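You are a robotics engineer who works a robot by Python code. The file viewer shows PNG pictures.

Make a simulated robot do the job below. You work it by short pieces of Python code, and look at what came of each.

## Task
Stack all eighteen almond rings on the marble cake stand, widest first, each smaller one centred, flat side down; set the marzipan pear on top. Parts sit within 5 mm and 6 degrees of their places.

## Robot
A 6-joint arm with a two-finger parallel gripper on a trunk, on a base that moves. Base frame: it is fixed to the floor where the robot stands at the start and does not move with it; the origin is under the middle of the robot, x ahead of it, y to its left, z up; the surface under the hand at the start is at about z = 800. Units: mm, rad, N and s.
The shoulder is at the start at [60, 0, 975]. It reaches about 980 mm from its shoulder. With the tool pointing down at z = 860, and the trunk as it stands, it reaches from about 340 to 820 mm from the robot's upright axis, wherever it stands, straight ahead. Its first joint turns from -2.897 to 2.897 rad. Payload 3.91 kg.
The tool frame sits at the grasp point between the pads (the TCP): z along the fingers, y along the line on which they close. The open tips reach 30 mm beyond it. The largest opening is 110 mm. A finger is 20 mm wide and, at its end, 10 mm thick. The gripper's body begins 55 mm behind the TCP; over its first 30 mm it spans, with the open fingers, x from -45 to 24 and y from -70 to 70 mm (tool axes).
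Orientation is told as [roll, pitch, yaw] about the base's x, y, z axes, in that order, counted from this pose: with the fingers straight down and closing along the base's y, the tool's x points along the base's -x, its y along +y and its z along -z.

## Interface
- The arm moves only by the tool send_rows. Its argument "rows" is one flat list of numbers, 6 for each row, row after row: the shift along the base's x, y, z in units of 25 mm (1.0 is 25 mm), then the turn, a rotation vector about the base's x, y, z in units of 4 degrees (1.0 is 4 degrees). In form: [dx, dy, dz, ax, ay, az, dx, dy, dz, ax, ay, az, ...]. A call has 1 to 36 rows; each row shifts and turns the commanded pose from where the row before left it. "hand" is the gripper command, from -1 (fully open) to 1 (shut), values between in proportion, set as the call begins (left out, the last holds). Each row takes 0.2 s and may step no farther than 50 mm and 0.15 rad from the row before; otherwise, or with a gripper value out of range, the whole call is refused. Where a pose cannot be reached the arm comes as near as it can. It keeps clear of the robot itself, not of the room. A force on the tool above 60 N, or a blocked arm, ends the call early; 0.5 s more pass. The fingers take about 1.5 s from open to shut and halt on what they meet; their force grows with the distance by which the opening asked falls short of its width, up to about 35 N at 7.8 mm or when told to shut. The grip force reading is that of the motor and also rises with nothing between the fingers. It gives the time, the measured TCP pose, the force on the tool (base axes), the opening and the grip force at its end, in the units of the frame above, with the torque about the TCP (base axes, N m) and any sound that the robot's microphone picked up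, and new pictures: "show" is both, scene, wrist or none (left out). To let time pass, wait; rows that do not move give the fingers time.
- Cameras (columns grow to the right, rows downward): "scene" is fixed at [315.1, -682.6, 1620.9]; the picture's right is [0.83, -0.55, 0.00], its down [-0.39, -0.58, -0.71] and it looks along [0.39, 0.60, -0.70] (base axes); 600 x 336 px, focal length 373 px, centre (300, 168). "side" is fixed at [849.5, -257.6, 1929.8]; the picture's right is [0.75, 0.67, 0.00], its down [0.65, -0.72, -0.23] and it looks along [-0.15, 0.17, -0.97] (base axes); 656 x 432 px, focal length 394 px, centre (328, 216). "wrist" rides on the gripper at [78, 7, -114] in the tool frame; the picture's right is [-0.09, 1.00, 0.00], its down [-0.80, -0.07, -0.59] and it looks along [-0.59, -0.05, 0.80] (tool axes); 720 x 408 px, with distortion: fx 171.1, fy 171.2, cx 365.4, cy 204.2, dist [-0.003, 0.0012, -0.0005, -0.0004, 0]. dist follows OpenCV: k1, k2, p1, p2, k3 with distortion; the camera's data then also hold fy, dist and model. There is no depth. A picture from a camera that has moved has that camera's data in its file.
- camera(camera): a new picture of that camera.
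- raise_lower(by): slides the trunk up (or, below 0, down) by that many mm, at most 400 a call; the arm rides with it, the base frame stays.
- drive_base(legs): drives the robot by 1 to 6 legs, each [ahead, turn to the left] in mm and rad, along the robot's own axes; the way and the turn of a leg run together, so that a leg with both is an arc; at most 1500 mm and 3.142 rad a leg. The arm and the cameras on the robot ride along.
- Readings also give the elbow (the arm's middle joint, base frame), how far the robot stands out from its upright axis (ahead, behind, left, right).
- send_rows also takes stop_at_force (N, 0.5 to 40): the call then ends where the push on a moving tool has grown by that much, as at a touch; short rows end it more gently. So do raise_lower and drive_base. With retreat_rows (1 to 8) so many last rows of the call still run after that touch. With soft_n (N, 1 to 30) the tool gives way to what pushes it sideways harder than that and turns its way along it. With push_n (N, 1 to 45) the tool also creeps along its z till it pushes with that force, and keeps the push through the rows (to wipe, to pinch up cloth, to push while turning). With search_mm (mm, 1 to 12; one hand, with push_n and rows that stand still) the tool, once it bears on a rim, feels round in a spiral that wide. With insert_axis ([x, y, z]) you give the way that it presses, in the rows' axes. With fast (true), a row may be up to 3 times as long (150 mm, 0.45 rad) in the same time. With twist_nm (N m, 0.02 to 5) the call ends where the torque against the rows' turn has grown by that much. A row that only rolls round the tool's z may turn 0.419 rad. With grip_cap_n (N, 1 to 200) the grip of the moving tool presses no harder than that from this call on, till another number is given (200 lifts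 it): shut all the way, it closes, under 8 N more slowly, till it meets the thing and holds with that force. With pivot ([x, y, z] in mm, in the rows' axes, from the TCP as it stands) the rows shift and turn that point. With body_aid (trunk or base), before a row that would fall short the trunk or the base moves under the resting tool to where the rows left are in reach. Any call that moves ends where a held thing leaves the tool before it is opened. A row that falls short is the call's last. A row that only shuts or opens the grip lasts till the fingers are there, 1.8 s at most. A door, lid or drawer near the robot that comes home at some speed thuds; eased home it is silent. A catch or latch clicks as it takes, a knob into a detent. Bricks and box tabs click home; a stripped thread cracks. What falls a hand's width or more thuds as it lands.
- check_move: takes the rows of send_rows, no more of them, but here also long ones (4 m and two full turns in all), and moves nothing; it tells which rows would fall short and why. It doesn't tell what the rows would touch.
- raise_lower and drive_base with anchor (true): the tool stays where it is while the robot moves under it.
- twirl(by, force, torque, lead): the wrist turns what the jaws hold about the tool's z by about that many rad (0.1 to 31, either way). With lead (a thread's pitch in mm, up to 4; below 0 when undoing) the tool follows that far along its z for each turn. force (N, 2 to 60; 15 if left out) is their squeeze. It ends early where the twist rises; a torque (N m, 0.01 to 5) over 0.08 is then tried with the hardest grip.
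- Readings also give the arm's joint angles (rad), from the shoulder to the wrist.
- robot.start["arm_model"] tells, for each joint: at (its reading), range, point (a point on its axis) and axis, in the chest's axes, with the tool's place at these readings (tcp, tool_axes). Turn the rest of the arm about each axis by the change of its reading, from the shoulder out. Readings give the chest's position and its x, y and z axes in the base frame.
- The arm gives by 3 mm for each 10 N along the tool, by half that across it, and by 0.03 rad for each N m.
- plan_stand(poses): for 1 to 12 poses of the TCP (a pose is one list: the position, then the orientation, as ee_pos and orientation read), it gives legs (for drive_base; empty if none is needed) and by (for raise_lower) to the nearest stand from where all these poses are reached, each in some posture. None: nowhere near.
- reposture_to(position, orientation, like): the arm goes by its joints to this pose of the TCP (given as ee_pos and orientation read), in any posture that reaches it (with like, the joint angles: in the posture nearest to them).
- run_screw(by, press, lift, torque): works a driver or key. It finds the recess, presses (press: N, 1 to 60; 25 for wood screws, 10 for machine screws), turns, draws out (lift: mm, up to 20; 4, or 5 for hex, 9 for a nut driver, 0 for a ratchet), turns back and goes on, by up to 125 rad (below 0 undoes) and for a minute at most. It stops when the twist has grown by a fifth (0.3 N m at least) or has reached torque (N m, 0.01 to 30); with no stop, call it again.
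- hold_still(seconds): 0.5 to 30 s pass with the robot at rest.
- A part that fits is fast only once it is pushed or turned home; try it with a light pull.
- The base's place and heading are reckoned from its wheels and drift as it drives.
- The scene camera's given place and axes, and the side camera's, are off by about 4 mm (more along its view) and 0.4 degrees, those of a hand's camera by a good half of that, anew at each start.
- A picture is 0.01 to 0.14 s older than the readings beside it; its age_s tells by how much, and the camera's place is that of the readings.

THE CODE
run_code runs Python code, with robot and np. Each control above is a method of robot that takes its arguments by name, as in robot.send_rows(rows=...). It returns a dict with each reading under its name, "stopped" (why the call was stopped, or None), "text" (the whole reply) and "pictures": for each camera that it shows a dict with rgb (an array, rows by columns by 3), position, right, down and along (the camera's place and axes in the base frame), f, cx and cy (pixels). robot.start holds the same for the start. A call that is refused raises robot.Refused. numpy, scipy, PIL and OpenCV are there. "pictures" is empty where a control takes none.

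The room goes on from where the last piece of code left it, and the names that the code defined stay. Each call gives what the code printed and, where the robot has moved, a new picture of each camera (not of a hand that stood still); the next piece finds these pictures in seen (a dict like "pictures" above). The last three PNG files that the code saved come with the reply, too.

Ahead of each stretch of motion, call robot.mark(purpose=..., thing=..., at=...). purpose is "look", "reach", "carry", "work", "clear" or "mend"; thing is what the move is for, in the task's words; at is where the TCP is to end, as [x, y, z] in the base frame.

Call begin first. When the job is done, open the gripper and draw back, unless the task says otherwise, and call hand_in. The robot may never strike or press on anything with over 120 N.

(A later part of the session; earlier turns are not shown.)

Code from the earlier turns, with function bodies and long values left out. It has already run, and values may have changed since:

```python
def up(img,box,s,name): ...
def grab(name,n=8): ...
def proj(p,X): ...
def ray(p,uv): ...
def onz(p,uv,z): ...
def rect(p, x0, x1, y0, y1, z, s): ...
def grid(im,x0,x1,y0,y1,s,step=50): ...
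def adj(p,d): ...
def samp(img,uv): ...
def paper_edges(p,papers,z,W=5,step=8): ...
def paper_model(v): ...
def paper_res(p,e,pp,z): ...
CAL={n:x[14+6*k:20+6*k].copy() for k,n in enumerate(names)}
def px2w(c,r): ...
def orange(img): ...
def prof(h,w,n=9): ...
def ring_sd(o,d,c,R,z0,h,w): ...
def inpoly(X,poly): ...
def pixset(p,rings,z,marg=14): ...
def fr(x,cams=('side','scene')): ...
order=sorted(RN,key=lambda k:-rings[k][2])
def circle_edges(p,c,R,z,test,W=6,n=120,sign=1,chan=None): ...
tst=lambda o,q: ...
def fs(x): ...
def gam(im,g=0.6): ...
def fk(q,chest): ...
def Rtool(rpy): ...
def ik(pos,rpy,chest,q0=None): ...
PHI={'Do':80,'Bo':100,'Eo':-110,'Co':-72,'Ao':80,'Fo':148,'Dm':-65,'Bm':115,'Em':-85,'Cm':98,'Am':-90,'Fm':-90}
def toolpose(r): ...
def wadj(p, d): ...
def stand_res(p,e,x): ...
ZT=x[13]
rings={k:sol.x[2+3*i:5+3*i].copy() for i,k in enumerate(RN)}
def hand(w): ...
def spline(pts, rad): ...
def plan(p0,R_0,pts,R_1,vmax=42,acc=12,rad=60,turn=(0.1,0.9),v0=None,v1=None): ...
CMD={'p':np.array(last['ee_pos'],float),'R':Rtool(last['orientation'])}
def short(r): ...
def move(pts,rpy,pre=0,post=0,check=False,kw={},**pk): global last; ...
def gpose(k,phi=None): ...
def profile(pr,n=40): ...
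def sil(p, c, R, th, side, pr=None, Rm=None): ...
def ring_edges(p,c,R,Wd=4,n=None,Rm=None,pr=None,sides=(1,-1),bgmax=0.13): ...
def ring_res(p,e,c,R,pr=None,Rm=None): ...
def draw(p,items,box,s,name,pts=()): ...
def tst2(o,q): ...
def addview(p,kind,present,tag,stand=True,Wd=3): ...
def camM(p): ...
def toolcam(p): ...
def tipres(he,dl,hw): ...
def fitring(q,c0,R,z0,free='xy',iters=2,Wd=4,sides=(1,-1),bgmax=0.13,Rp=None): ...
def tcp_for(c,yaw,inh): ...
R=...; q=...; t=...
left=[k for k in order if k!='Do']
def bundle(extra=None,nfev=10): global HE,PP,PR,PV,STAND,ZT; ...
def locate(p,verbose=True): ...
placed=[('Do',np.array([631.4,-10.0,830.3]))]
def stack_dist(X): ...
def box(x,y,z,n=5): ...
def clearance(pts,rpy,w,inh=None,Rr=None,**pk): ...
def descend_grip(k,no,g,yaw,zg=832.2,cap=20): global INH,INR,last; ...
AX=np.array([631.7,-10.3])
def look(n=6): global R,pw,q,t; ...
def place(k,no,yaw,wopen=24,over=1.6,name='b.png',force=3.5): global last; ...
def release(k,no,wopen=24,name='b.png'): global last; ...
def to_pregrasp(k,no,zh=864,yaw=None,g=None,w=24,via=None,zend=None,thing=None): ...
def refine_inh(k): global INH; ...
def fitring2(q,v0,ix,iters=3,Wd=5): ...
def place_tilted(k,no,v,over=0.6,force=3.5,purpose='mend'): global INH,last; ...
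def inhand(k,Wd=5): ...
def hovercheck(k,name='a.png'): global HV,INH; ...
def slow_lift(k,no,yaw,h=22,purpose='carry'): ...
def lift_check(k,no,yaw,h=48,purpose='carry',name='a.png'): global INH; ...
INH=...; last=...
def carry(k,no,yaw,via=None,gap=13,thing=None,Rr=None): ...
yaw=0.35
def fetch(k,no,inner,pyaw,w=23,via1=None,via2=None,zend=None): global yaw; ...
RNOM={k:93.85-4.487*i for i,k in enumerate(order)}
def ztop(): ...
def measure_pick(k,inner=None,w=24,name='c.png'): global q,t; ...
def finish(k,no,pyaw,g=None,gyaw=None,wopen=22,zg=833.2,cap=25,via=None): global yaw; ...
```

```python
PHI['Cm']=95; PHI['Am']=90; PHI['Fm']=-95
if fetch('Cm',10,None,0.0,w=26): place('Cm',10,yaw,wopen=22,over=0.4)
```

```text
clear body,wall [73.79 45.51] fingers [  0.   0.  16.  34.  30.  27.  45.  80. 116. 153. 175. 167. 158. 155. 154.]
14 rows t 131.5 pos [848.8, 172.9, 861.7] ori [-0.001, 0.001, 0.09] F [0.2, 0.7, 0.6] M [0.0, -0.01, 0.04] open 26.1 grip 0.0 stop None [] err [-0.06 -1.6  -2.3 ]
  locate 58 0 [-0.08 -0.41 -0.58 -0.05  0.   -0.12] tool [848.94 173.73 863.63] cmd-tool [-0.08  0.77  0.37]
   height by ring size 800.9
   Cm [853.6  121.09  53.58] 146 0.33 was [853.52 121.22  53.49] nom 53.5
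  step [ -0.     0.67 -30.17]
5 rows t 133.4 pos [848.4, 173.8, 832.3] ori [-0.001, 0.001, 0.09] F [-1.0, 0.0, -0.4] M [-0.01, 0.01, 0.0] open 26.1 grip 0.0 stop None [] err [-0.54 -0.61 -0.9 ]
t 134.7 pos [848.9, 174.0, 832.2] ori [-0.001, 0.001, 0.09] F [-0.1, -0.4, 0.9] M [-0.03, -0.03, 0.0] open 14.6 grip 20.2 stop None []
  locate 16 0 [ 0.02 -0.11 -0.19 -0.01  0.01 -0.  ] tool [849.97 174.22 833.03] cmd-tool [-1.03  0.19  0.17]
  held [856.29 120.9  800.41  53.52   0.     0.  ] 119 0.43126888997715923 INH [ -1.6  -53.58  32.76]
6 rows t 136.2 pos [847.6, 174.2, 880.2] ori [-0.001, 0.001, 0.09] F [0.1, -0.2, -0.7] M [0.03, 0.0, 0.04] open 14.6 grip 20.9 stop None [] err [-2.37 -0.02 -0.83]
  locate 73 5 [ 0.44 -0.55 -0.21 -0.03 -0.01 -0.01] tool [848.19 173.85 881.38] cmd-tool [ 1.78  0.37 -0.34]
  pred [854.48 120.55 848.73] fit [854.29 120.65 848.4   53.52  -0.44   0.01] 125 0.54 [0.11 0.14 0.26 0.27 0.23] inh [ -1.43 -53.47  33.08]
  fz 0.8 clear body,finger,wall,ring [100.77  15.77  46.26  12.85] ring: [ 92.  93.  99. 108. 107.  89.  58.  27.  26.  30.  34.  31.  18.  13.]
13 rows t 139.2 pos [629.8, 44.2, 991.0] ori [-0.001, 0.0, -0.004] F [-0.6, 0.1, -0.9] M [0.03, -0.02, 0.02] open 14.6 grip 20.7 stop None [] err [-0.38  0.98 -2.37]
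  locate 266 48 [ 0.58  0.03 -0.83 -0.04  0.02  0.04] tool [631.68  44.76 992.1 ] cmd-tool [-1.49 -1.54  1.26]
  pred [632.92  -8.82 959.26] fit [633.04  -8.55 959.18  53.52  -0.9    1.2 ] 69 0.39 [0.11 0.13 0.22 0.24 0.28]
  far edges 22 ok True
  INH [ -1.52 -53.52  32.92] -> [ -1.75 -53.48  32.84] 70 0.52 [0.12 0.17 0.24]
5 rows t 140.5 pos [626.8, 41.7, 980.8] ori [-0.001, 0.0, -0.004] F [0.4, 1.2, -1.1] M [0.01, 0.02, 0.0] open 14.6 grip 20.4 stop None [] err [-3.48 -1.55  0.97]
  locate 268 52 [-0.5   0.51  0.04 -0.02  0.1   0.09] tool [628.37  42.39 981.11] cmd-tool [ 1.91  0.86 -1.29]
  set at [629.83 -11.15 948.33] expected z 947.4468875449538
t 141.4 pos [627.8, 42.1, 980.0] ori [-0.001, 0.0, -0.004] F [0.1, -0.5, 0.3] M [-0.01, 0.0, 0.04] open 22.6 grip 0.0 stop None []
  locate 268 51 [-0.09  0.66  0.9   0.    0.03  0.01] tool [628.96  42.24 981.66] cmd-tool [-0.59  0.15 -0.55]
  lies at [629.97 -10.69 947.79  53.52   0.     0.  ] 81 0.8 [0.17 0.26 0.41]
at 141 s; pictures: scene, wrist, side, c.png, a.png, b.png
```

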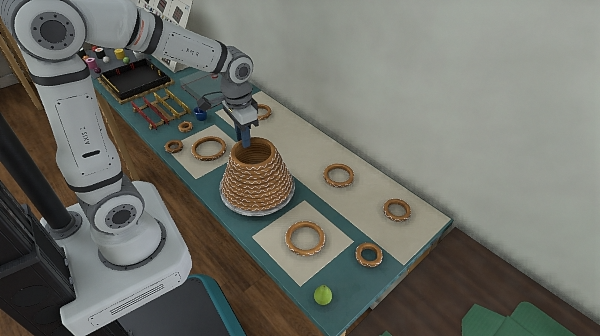

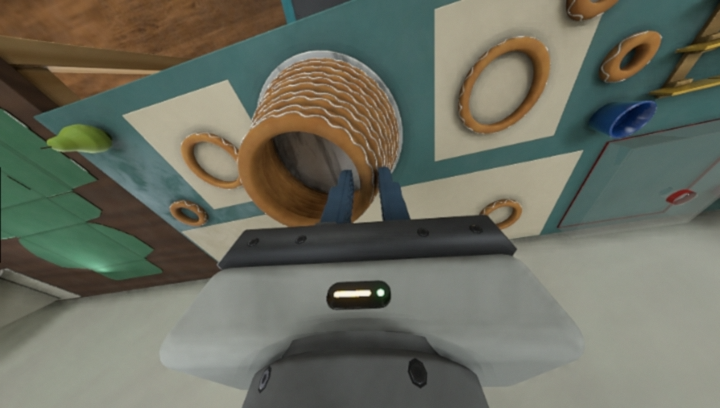

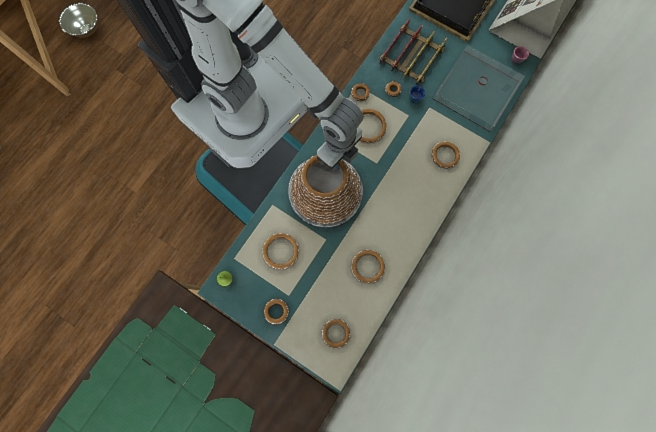

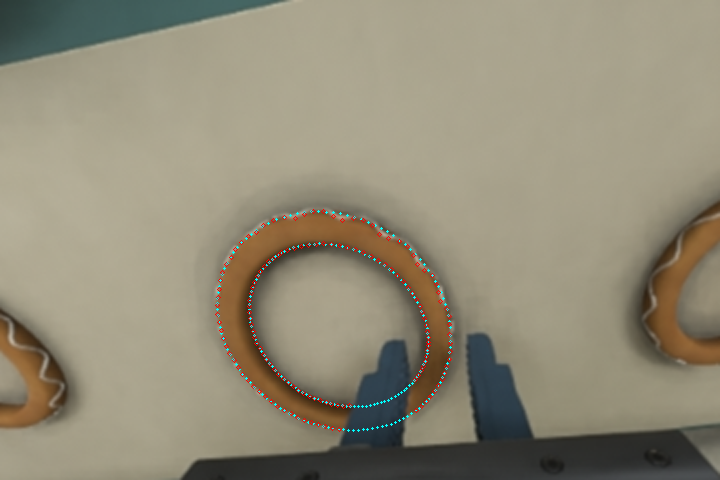

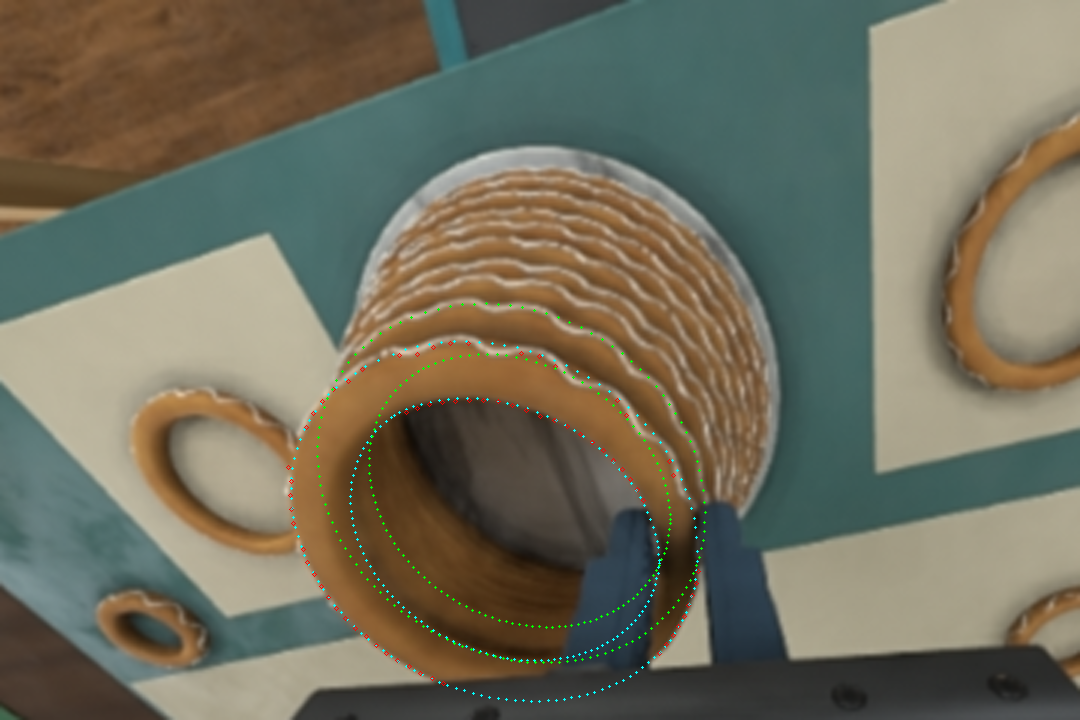

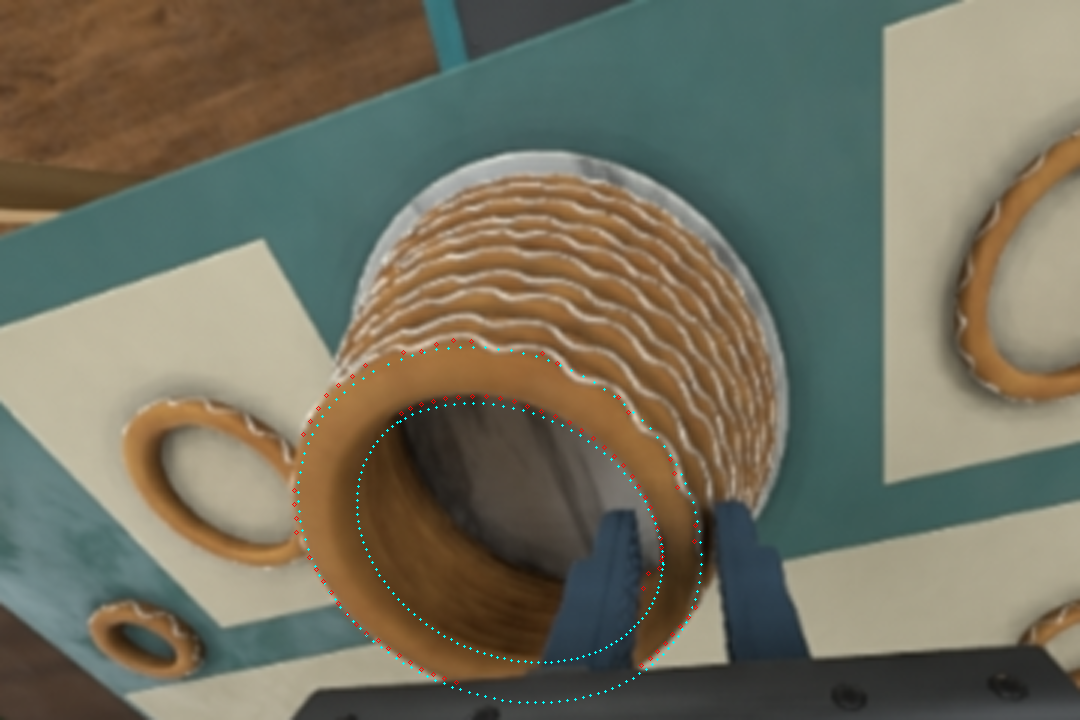

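```python
def place(k,no,yaw,wopen=22,over=0.5,name='b.png',force=3.5,gain=0.65):
    global last
    c=t+R@INH; CMD['p']=t.copy(); d=AX-c[:2]; n=np.linalg.norm(d); d=d*max(gain,1-0.8/max(n,1e-6))
    tg=t+np.r_[d,ztop()-over-c[2]]
    robot.mark(purpose='carry',thing='almond ring %d'%no,at=tg.tolist())
    r=move([[tg[0],tg[1],tg[2]+8.5],tg],[0,0,yaw],rad=3,vmax=5,acc=1.2,v0=4.5,v1=1.2,kw=dict(stop_at_force=force))
    look(); c=t+R@INH; print('  set at',c,'expected z',ztop())
    if abs(c[2]-ztop())>2.2 or np.linalg.norm(c[:2]-AX)>2.3: print('NOT RELEASED'); return False
    return release(k,no,wopen,name)
if fetch('Am',11,None,0.0,w=26): place('Am',11,yaw,wopen=23)
```

```text
clear body,wall [ 75.6  276.16] fingers [  0.   0.  19.  31.  45.  83. 123. 161. 186. 178. 168. 164. 163.]
12 rows t 144.2 pos [588.1, 285.8, 861.5] ori [-0.002, 0.0, -0.004] F [-0.4, -0.3, 0.2] M [0.01, -0.01, 0.03] open 26.5 grip 0.0 stop None [] err [ 0.43 -0.3  -2.5 ]
  locate 66 4 [ 1.06  0.73 -0.6   0.01  0.01  0.02] tool [587.64 286.73 863.19] cmd-tool [ 0.03 -0.62  0.81]
   height by ring size 801.2
   Am [587.44 236.88  49.12] 130 0.27 was [587.67 236.91  49.2 ] nom 49.0
  step [ -0.2  -0.8 -29.6]
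5 rows t 146.0 pos [587.7, 285.1, 832.6] ori [-0.001, 0.0, -0.004] F [0.5, 0.2, -0.4] M [0.0, -0.02, 0.0] open 26.5 grip 0.0 stop None [] err [ 0.26 -0.83 -0.6 ]
t 147.4 pos [587.4, 285.6, 832.3] ori [-0.002, 0.0, -0.002] F [-0.1, -0.1, 0.1] M [0.01, -0.01, -0.01] open 11.5 grip 21.3 stop None []
  locate 65 2 [ 0.21  0.01  0.98 -0.01  0.01  0.1 ] tool [588.09 286.84 833.51] cmd-tool [-0.65 -0.91 -0.31]
  held [592.3  238.31 800.41  49.05   0.     0.  ] 109 0.4903568249419948 INH [ -4.44 -48.39  33.27]
6 rows t 149.0 pos [586.2, 284.0, 880.4] ori [-0.001, 0.0, -0.002] F [-0.4, 0.1, -0.2] M [0.0, -0.01, 0.02] open 11.4 grip 21.1 stop None [] err [-1.89 -2.84 -1.11]
  locate 62 8 [ 0.81 -0.64  1.38 -0.05 -0.    0.05] tool [587.19 285.77 881.56] cmd-tool [ 0.9   1.07 -0.04]
  pred [591.45 237.34 848.32] fit [591.14 237.73 848.68  49.05  -0.42  -0.13] 107 0.55 [0.14 0.18 0.33 0.35 0.31] inh [ -4.13 -48.01  32.91]
  fz 0.8 clear body,finger,wall,ring [100.71  15.71 278.32  12.62] ring: [ 89.  91.  96. 107. 110.  97.  68.  34.  24.  29.  33.  31.  18.  13.]
13 rows t 152.0 pos [627.4, 37.6, 1005.3] ori [-0.002, 0.0, -0.002] F [0.6, 0.9, 0.5] M [0.03, 0.03, -0.01] open 11.5 grip 20.7 stop None [] err [-0.02 -0.3  -1.47]
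  locate 272 48 [0.58 0.79 0.41 0.07 0.01 0.03] tool [ 628.06   38.09 1006.53] cmd-tool [-0.64 -0.19  0.24]
  pred [632.17 -10.19 973.53] fit [632.06  -9.88 973.86  49.05  -0.55   1.43] 65 0.55 [0.24 0.23 0.39 0.42 0.52]
  far edges 20 ok False
at 152 s; pictures: scene, wrist, side, c.png, a.png
```

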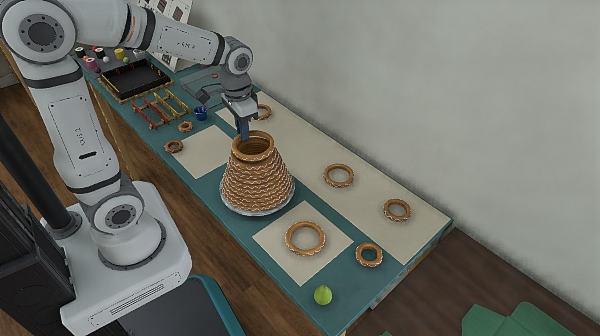

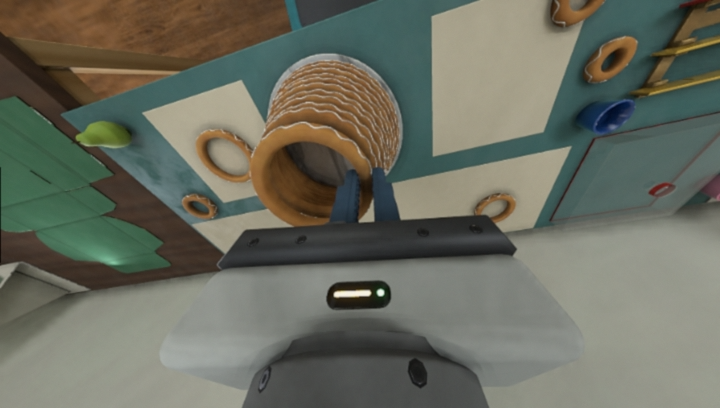

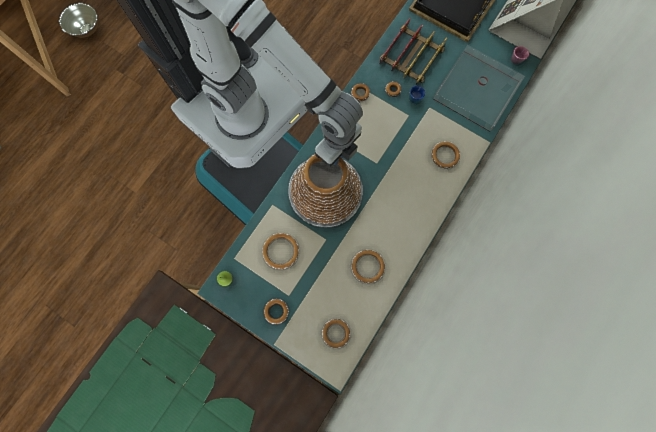

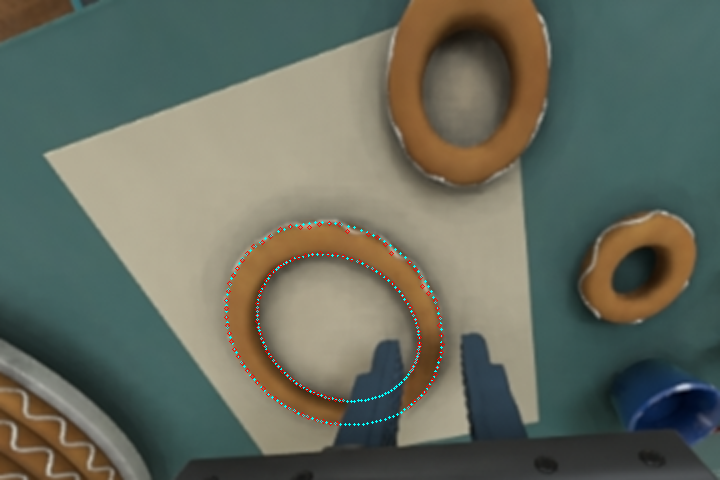

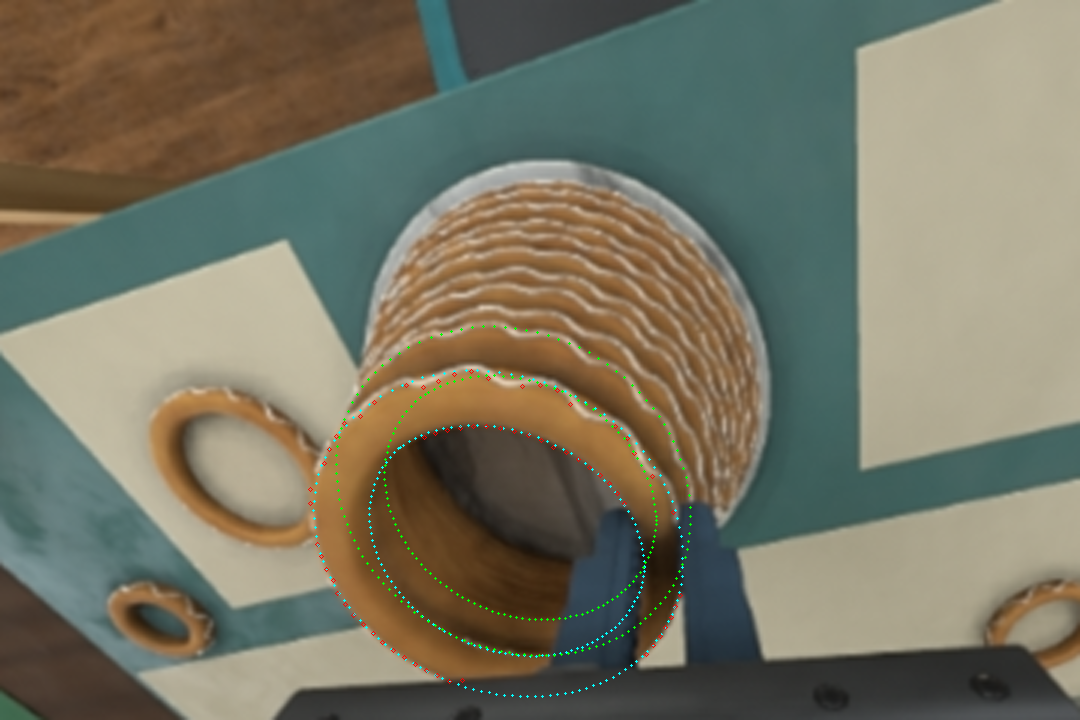

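```python
AX0=np.array([631.7,-10.3])
def setax():
    global AX
    AX=AX0+0.3*(placed[-1][1][:2]-AX0)
def hovercheck(k,name='a.png'):
    global INH
    look(8); c=t+R@INH
    v,e,sd,sg,Rm=fitring2(q,[*c,rings[k][2],0,0],[0,1,2],Wd=2.5,iters=2); print('  pred',c,'fit',v,len(e),round(sd,2),sg)
    kk,cc=placed[-1]; u=proj(q,c); x0=int(np.clip(u[0]-135,0,720-270))
    draw(q,[(c,rings[k][2],None,e,(0,255,255)),(cc,rings[kk][2],None,None,(0,255,0))],(x0,40,x0+270,235),4,name)
    ok=np.linalg.norm(v[:2]-c[:2])<1.6 and abs(v[2]-c[2])<3 and len(e)>25 and sd<1.1
    if ok: INH=0.75*INH+0.25*R.T@(v[:3]-t)
    return ok
setax()
if place('Am',11,yaw,wopen=23):
    setax()
    if fetch('Fm',12,None,0.0,w=26): place('Fm',12,yaw,wopen=23)
```

```text
5 rows t 153.5 pos [626.3, 37.1, 992.9] ori [-0.001, 0.0, -0.002] F [0.3, 0.5, 0.6] M [0.0, -0.01, -0.01] open 11.5 grip 20.7 stop None [] err [-1.11 -0.8  -0.27]
  locate 275 48 [ 0.72 -0.77  0.17  0.05 -0.01 -0.06] tool [627.52  37.22 994.09] cmd-tool [-0.12  0.68 -0.92]
  set at [631.61 -11.05 961.09] expected z 960.6795879346975
t 154.0 pos [626.5, 37.2, 992.5] ori [-0.001, 0.0, -0.002] F [-0.3, 0.6, 0.1] M [-0.04, -0.01, -0.01] open 22.5 grip 0.1 stop None []
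  locate 274 47 [ 0.68 -0.66  0.14  0.05 -0.01 -0.06] tool [627.69  37.33 993.67] cmd-tool [-0.17 -0.11  0.43]
  lies at [632.04 -10.69 960.34  49.05   0.     0.  ] 73 0.8 [0.21 0.26 0.44]
  clear body,wall [ 74.95 278.13] fingers [  0.   0.  16.  32.  24.  17.  22.  59.  95. 131. 150. 141. 131. 125. 124.]
14 rows t 157.2 pos [646.2, -273.2, 862.7] ori [0.005, 0.004, -0.084] F [0.9, 0.1, 0.3] M [-0.01, -0.01, -0.01] open 25.6 grip 0.1 stop None [] err [-2.15 -2.26 -1.3 ]
  locate 87 7 [-0.03  0.13 -0.3  -0.05  0.09  0.03] tool [ 646.79 -271.78  863.45] cmd-tool [1.56 0.84 0.55]
   height by ring size 800.3
   Fm [ 652.   -226.29   44.47] 123 0.36 was [ 652.23 -226.6    44.51] nom 44.5
  step [  1.34   1.18 -30.32]
5 rows t 159.0 pos [648.9, -271.3, 832.6] ori [0.004, 0.002, -0.086] F [-0.2, 0.2, -0.5] M [0.02, 0.0, -0.02] open 25.6 grip 0.0 stop None [] err [ 0.77 -0.7  -0.6 ]
t 160.5 pos [649.2, -270.3, 832.7] ori [0.004, 0.003, -0.086] F [-0.7, -1.1, 0.8] M [-0.02, -0.01, 0.0] open 11.0 grip 21.1 stop None []
  locate 76 5 [ 0.86  1.09 -0.4  -0.01  0.01  0.  ] tool [ 648.95 -269.92  833.79] cmd-tool [-0.82 -0.68 -0.59]
  held [ 649.92 -226.12  800.41   44.48    0.      0.  ] 111 0.40263372621807947 INH [ 2.52 43.65 33.49]
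6 rows t 162.1 pos [650.0, -270.3, 881.3] ori [0.003, 0.004, -0.084] F [0.0, -1.0, 0.0] M [-0.06, -0.02, -0.01] open 11.0 grip 20.9 stop None [] err [ 1.05 -0.38 -0.49]
  locate 86 7 [-0.31  0.26 -1.14 -0.04  0.08  0.02] tool [ 649.99 -270.51  881.42] cmd-tool [-1.04  0.59  0.36]
  pred [ 651.01 -226.68  848.08] fit [ 650.74 -226.77  848.17   44.48    0.69   -0.46] 109 0.49 [0.14 0.15 0.35 0.35 0.31] inh [ 2.78 43.53 33.41]
  fz 1.0 clear body,finger,wall,ring [101.24  16.24 284.76  12.79] ring: [60. 62. 70. 79. 91. 96. 80. 53. 37. 37. 37. 31. 18. 13.]
13 rows t 165.1 pos [633.3, -54.4, 1018.4] ori [0.001, 0.001, -0.002] F [-0.2, 0.0, -0.9] M [-0.06, 0.05, 0.02] open 11.0 grip 20.9 stop None [] err [-1.09 -0.34 -1.56]
  locate 290 47 [-0.14 -0.17 -1.03 -0.02  0.01 -0.07] tool [ 632.3   -53.21 1019.28] cmd-tool [ 2.09 -0.85  0.68]
  pred [629.72  -9.69 985.74] fit [629.66  -9.64 986.08  44.48   0.     0.  ] 65 0.4 [0.09 0.13 0.22]
5 rows t 166.3 pos [633.9, -56.0, 1006.3] ori [-0.001, 0.001, -0.002] F [0.3, 0.3, -0.1] M [-0.03, -0.02, -0.03] open 11.0 grip 20.8 stop None [] err [ 0.28 -2.27 -0.17]
  locate 293 47 [-0.23  0.24  0.3   0.06 -0.06  0.07] tool [ 634.5   -54.34 1007.43] cmd-tool [-0.88  0.61 -0.97]
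  set at [631.87 -10.81 973.97] expected z 973.5080117013315
t 167.1 pos [634.0, -56.0, 1006.2] ori [-0.001, 0.001, -0.002] F [0.6, -0.3, 0.0] M [0.0, -0.02, 0.03] open 22.7 grip 0.2 stop None []
  locate 290 46 [-0.26  0.21  0.19  0.06 -0.07  0.07] tool [ 634.57  -54.29 1007.23] cmd-tool [-0.08 -0.05  0.2 ]
  lies at [631.88 -10.79 973.62  44.48   0.     0.  ] 76 0.5 [0.12 0.12 0.23]
at 167 s; pictures: scene, wrist, side, c.png, a.png, b.png
```

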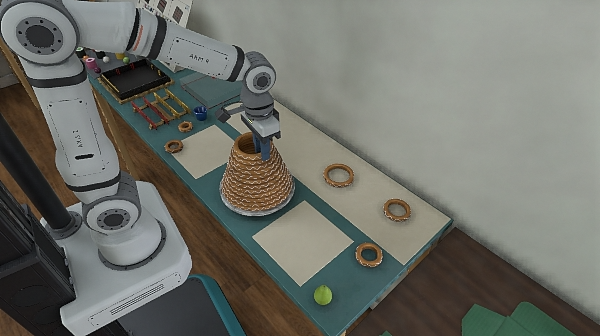

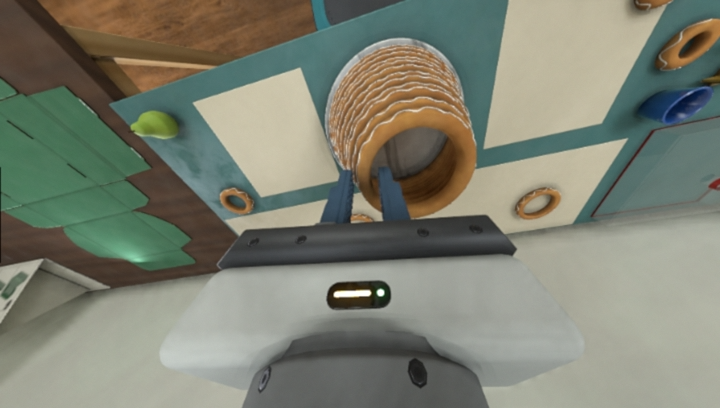

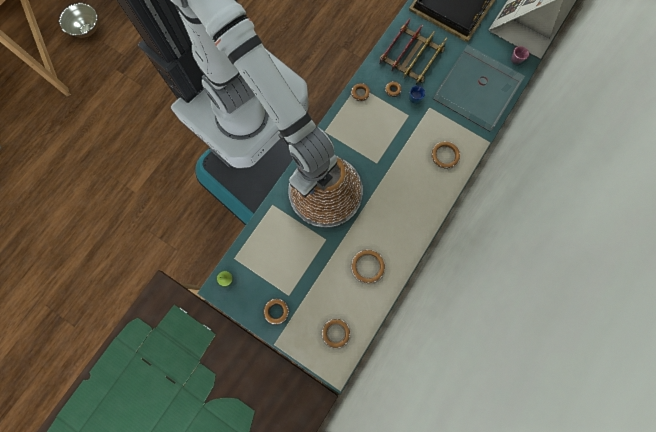

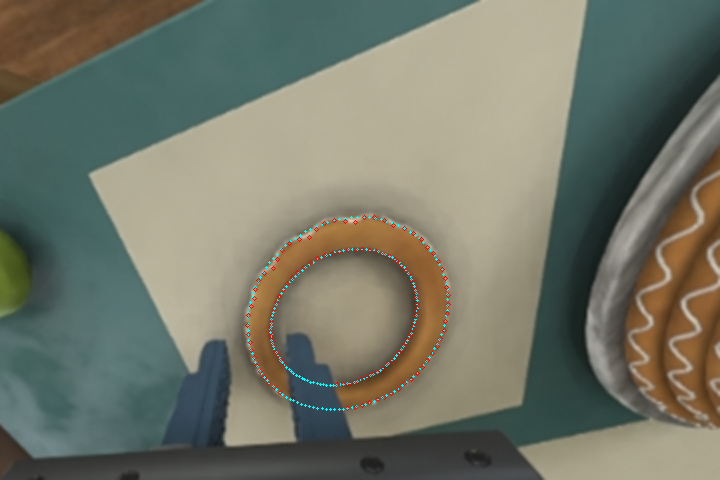

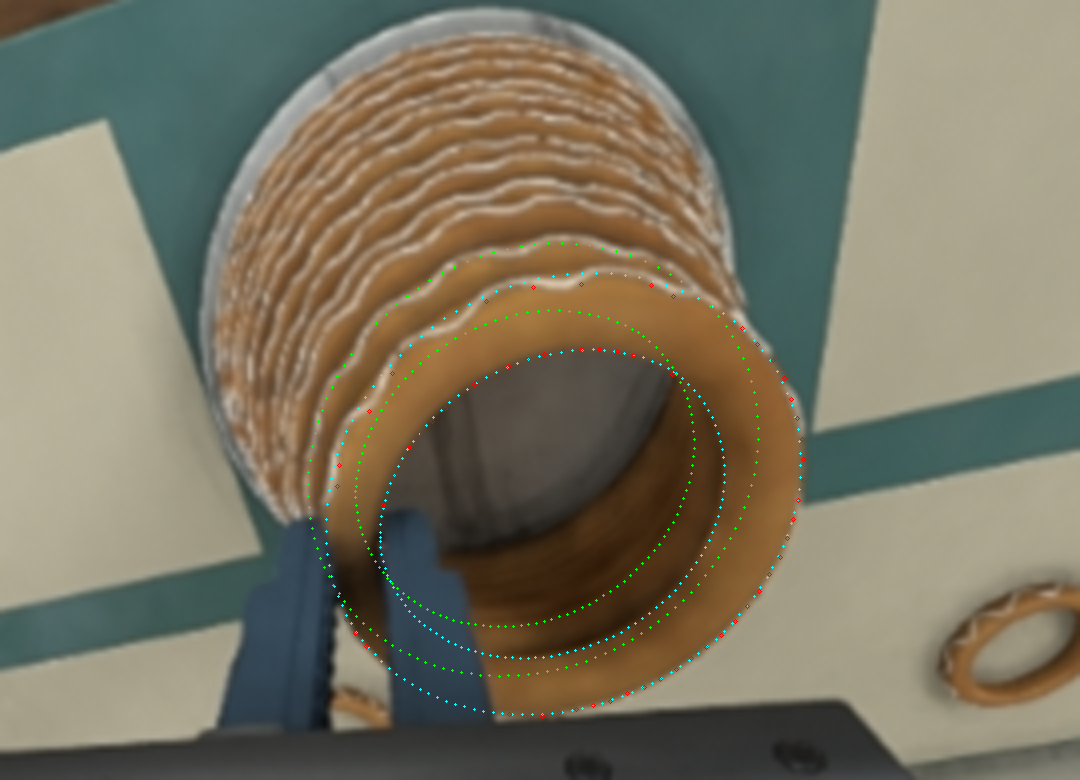

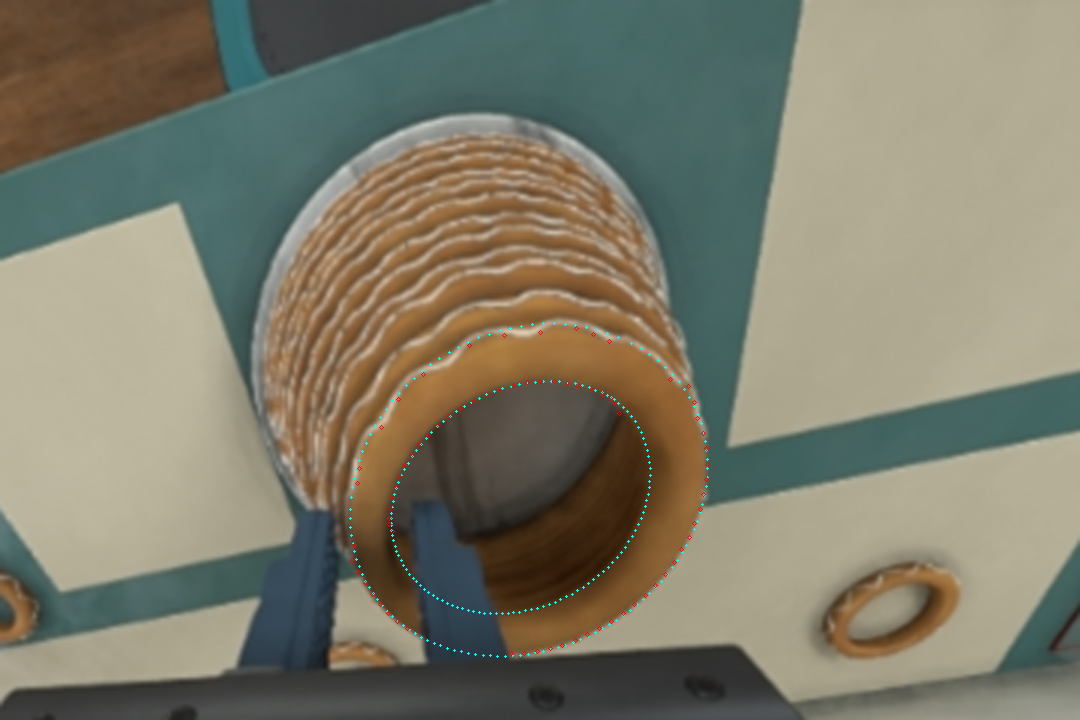

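```python
def to_pregrasp(k,no,zh=864,yaw=None,g=None,w=24,via=None,zend=None,thing=None,zg=833.):
    if g is None: g,yaw=gpose(k)
    p0=CMD['p']; zs=max(ztop()+30+36,p0[2]+42)
    for fz in(0.4,0.55,0.7,0.85,1.0):
        pts=[[p0[0],p0[1],zs]]+(via or [])+[[g[0],g[1],zh+fz*(zs-zh)],[g[0],g[1],zh]]
        pk=dict(rad=[22]+[80]*len(via or [])+[70],vmax=46,acc=13,turn=(0.15,0.88))
        cl,P=clearance(pts,[0,0,yaw],w,**pk)
        if cl[3:,1].min()>25 and cl[:,0].min()>30: break
    print('  fz',fz,'clear body,wall',cl.min(0)[[0,2]],'fingers',np.round(cl[:,1]))
    if cl[:,0].min()<20 or cl[3:,1].min()<20 or cl[:,2].min()<0: print('NOT MOVED'); return False
    robot.mark(purpose='reach',thing=thing or 'almond ring %d'%no,at=[float(g[0]),float(g[1]),zg])
    r=move(pts,[0,0,yaw],kw=dict(hand=hand(w)),**pk); return r['stopped'] is None
def lift_check(k,no,yaw,h=48,purpose='carry',name='a.png'):
    global INH
    w0=last['opening']
    robot.mark(purpose=purpose,thing='almond ring %d'%no,at=(CMD['p']+[0,0,h]).tolist())
    r=move([CMD['p']+[0,0,h]],[0,0,yaw],vmax=20,acc=6,v0=4,v1=5)
    if r['stopped'] or abs(r['opening']-w0)>1.2 or r['grip_force']<8: print('LOST?'); look(); return False
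    v,e,Rm=inhand(k,Wd=4); n=R.T@(v[:3]-t)
    ok=np.linalg.norm(n-INH)<2.8 and np.hypot(v[4],v[5])<3
    u=proj(q,v[:3]); x0=int(np.clip(u[0]-110,0,500)); draw(q,[(v[:3],v[3],Rm,e,(0,255,255))],(x0,80,x0+220,235),4,name)
    if not ok: print('SLIPPED?')
    else: INH=0.5*(INH+n)
    return ok
WO={k:min(2*(RNOM[k]+6.2)+18,110) for k in order[12:]}; print(WO)
def fetch2(k,no,gyaw,pyaw,wnext,via1=None,via2=None):
    global yaw
    if not to_pregrasp(k,no,g=rings[k][:2],yaw=gyaw,w=WO[k],via=via1): return False
    if not measure_pick(k): print('CHECK'); return False
    return finish2(k,no,gyaw,pyaw,wnext,via2)
def finish2(k,no,gyaw,pyaw,wnext,via2=None):
    global yaw
    yaw=gyaw
    if not descend_grip(k,no,rings[k][:2],yaw,zg=833.0,cap=15): print('CHECK GRIP'); return False
    if not lift_check(k,no,yaw,name='c.png'): return False
    yaw=pyaw; setax()
    if not carry(k,no,yaw,via=via2): return False
    return hovercheck(k) and place(k,no,yaw,wopen=wnext,over=0.3)
ps=grab('side',6); qs=adj(ps,CAL['side'])
for k in left:
    v,e,sd,sg,Rm=fitring(qs,rings[k],RNOM[k],ZT,'xy',Wd=2.5); print(k,v[:2],rings[k],len(e))
    if len(e)>30 and np.linalg.norm(v[:2]-rings[k][:2])>2: rings[k][:2]=v[:2]
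fetch2('Di',13,0.0,0.0,WO['Bi'])
```

```text
{'Di': 110, 'Bi': 101.43799999999999, 'Ei': 92.464, 's3': 83.48999999999998, 's2': 74.51599999999999, 's1': 65.542}
Di [866.79 -93.46] [866.56 -93.52  40.13] 128
Bi [825.03 320.95] [825.82 319.57  35.87] 110
Ei [ 919.13 -290.6 ] [ 920.25 -289.85   31.07] 98
s3 [ 756.78 -356.57] [ 757.13 -357.1    25.71] 90
s2 [495.24 309.07] [491.65 310.96  21.94] 94
s1 [564.93 386.33] [566.3  386.13  17.09] 55
  fz 0.85 clear body,wall [66.95 60.77] fingers [  0.   0.  17.  33.  28.  52.  89. 126. 148. 146. 131. 121. 118. 117.]
13 rows t 170.2 pos [866.3, -94.3, 863.6] ori [-0.001, 0.0, -0.002] F [0.5, -0.1, -0.1] M [0.0, 0.0, -0.01] open 109.9 grip 0.1 stop None [] err [-0.26 -0.78 -0.4 ]
  locate 67 0 [-0.82 -0.58  0.13 -0.02  0.01 -0.06] tool [865.06 -95.21 863.91] cmd-tool [1.5  1.69 0.09]
   height by ring size 800.1
   Di [866.28 -94.77  39.99] 126 0.29 was [866.56 -93.52  40.13] nom 40.0
  step [  1.22   0.43 -31.06]
6 rows t 171.9 pos [868.8, -93.8, 831.7] ori [-0.001, 0.001, -0.002] F [0.7, -0.2, 0.3] M [0.02, 0.02, 0.01] open 109.9 grip 0.0 stop None [] err [ 2.52  0.97 -1.3 ]
t 173.5 pos [868.1, -93.9, 831.0] ori [-0.001, 0.001, -0.002] F [0.8, 0.5, 0.1] M [0.01, 0.02, -0.01] open 91.4 grip 13.3 stop None []
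  locate 56 0 [-0.73 -0.07 -0.6   0.    0.   -0.03] tool [867.51 -92.89 832.15] cmd-tool [-1.23 -1.88  0.85]
  held [865.95 -93.17 800.41  40.     0.     0.  ] 114 0.2995907067029849 INH [ 1.49 -0.18 31.74]
6 rows t 175.0 pos [866.3, -94.2, 880.7] ori [-0.001, 0.001, -0.002] F [0.9, 0.1, -0.1] M [0.02, -0.01, 0.0] open 91.3 grip 14.0 stop None [] err [-1.21 -1.31  0.55]
  locate 70 0 [ 0.22  0.03 -2.52  0.02 -0.01  0.01] tool [866.46 -94.15 880.64] cmd-tool [ 1.04  1.26 -0.49]
  pred [864.91 -94.44 848.91] fit [864.89 -94.42 848.45  40.    -0.11  -0.55] 116 0.37 [0.12 0.06 0.23 0.28 0.28] inh [ 1.5  -0.15 32.19]
  fz 0.8 clear body,finger,wall,ring [72.14 14.72 60.96 12.75] ring: [ 94.  96. 102. 113. 122. 116.  90.  55.  25.  27.  32.  31.  18.  13.]
13 rows t 178.0 pos [635.3, -11.1, 1031.7] ori [-0.001, 0.001, -0.002] F [0.7, 0.3, 0.7] M [0.0, 0.01, 0.0] open 91.3 grip 14.1 stop None [] err [ 2.05 -0.81  0.19]
  locate 270 49 [ 0.18 -0.19 -0.31 -0.05 -0.01  0.12] tool [ 635.36   -9.35 1032.76] cmd-tool [-2.11 -0.94 -1.25]
  pred [ 633.8    -9.59 1000.79] fit [ 634.17   -9.48 1000.28   40.      0.      0.  ] 71 0.3 [0.08 0.07 0.14]
5 rows t 180.0 pos [632.9, -10.5, 1018.5] ori [-0.001, 0.001, -0.002] F [0.1, 0.2, -0.6] M [0.02, 0.01, 0.01] open 91.3 grip 13.3 stop stopped in row 5: the force on the tool changed by as much as was asked; the commanded pose now lies on the row's line, as far along as the tool got [] err [-1.06 -0.57  0.16]
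  locate 268 50 [ 0.31  1.14 -1.09 -0.   -0.07  0.04] tool [ 633.77  -10.8  1018.57] cmd-tool [-0.87  0.3  -0.07]
  set at [632.3  -11.01 986.48] expected z 986.5461875943506
t 180.8 pos [632.9, -10.5, 1018.3] ori [-0.001, 0.001, -0.002] F [0.8, 0.6, 0.1] M [0.02, -0.01, 0.02] open 101.2 grip 0.0 stop None []
  locate 261 50 [ 0.37  1.08 -1.07 -0.   -0.07  0.05] tool [ 633.81  -10.77 1018.38] cmd-tool [-0.04 -0.03  0.19]
  lies at [632.58 -10.94 986.23  40.     0.     0.  ] 80 0.42 [0.11 0.08 0.19]
at 181 s; pictures: scene, wrist, side, c.png, a.png, b.png
```

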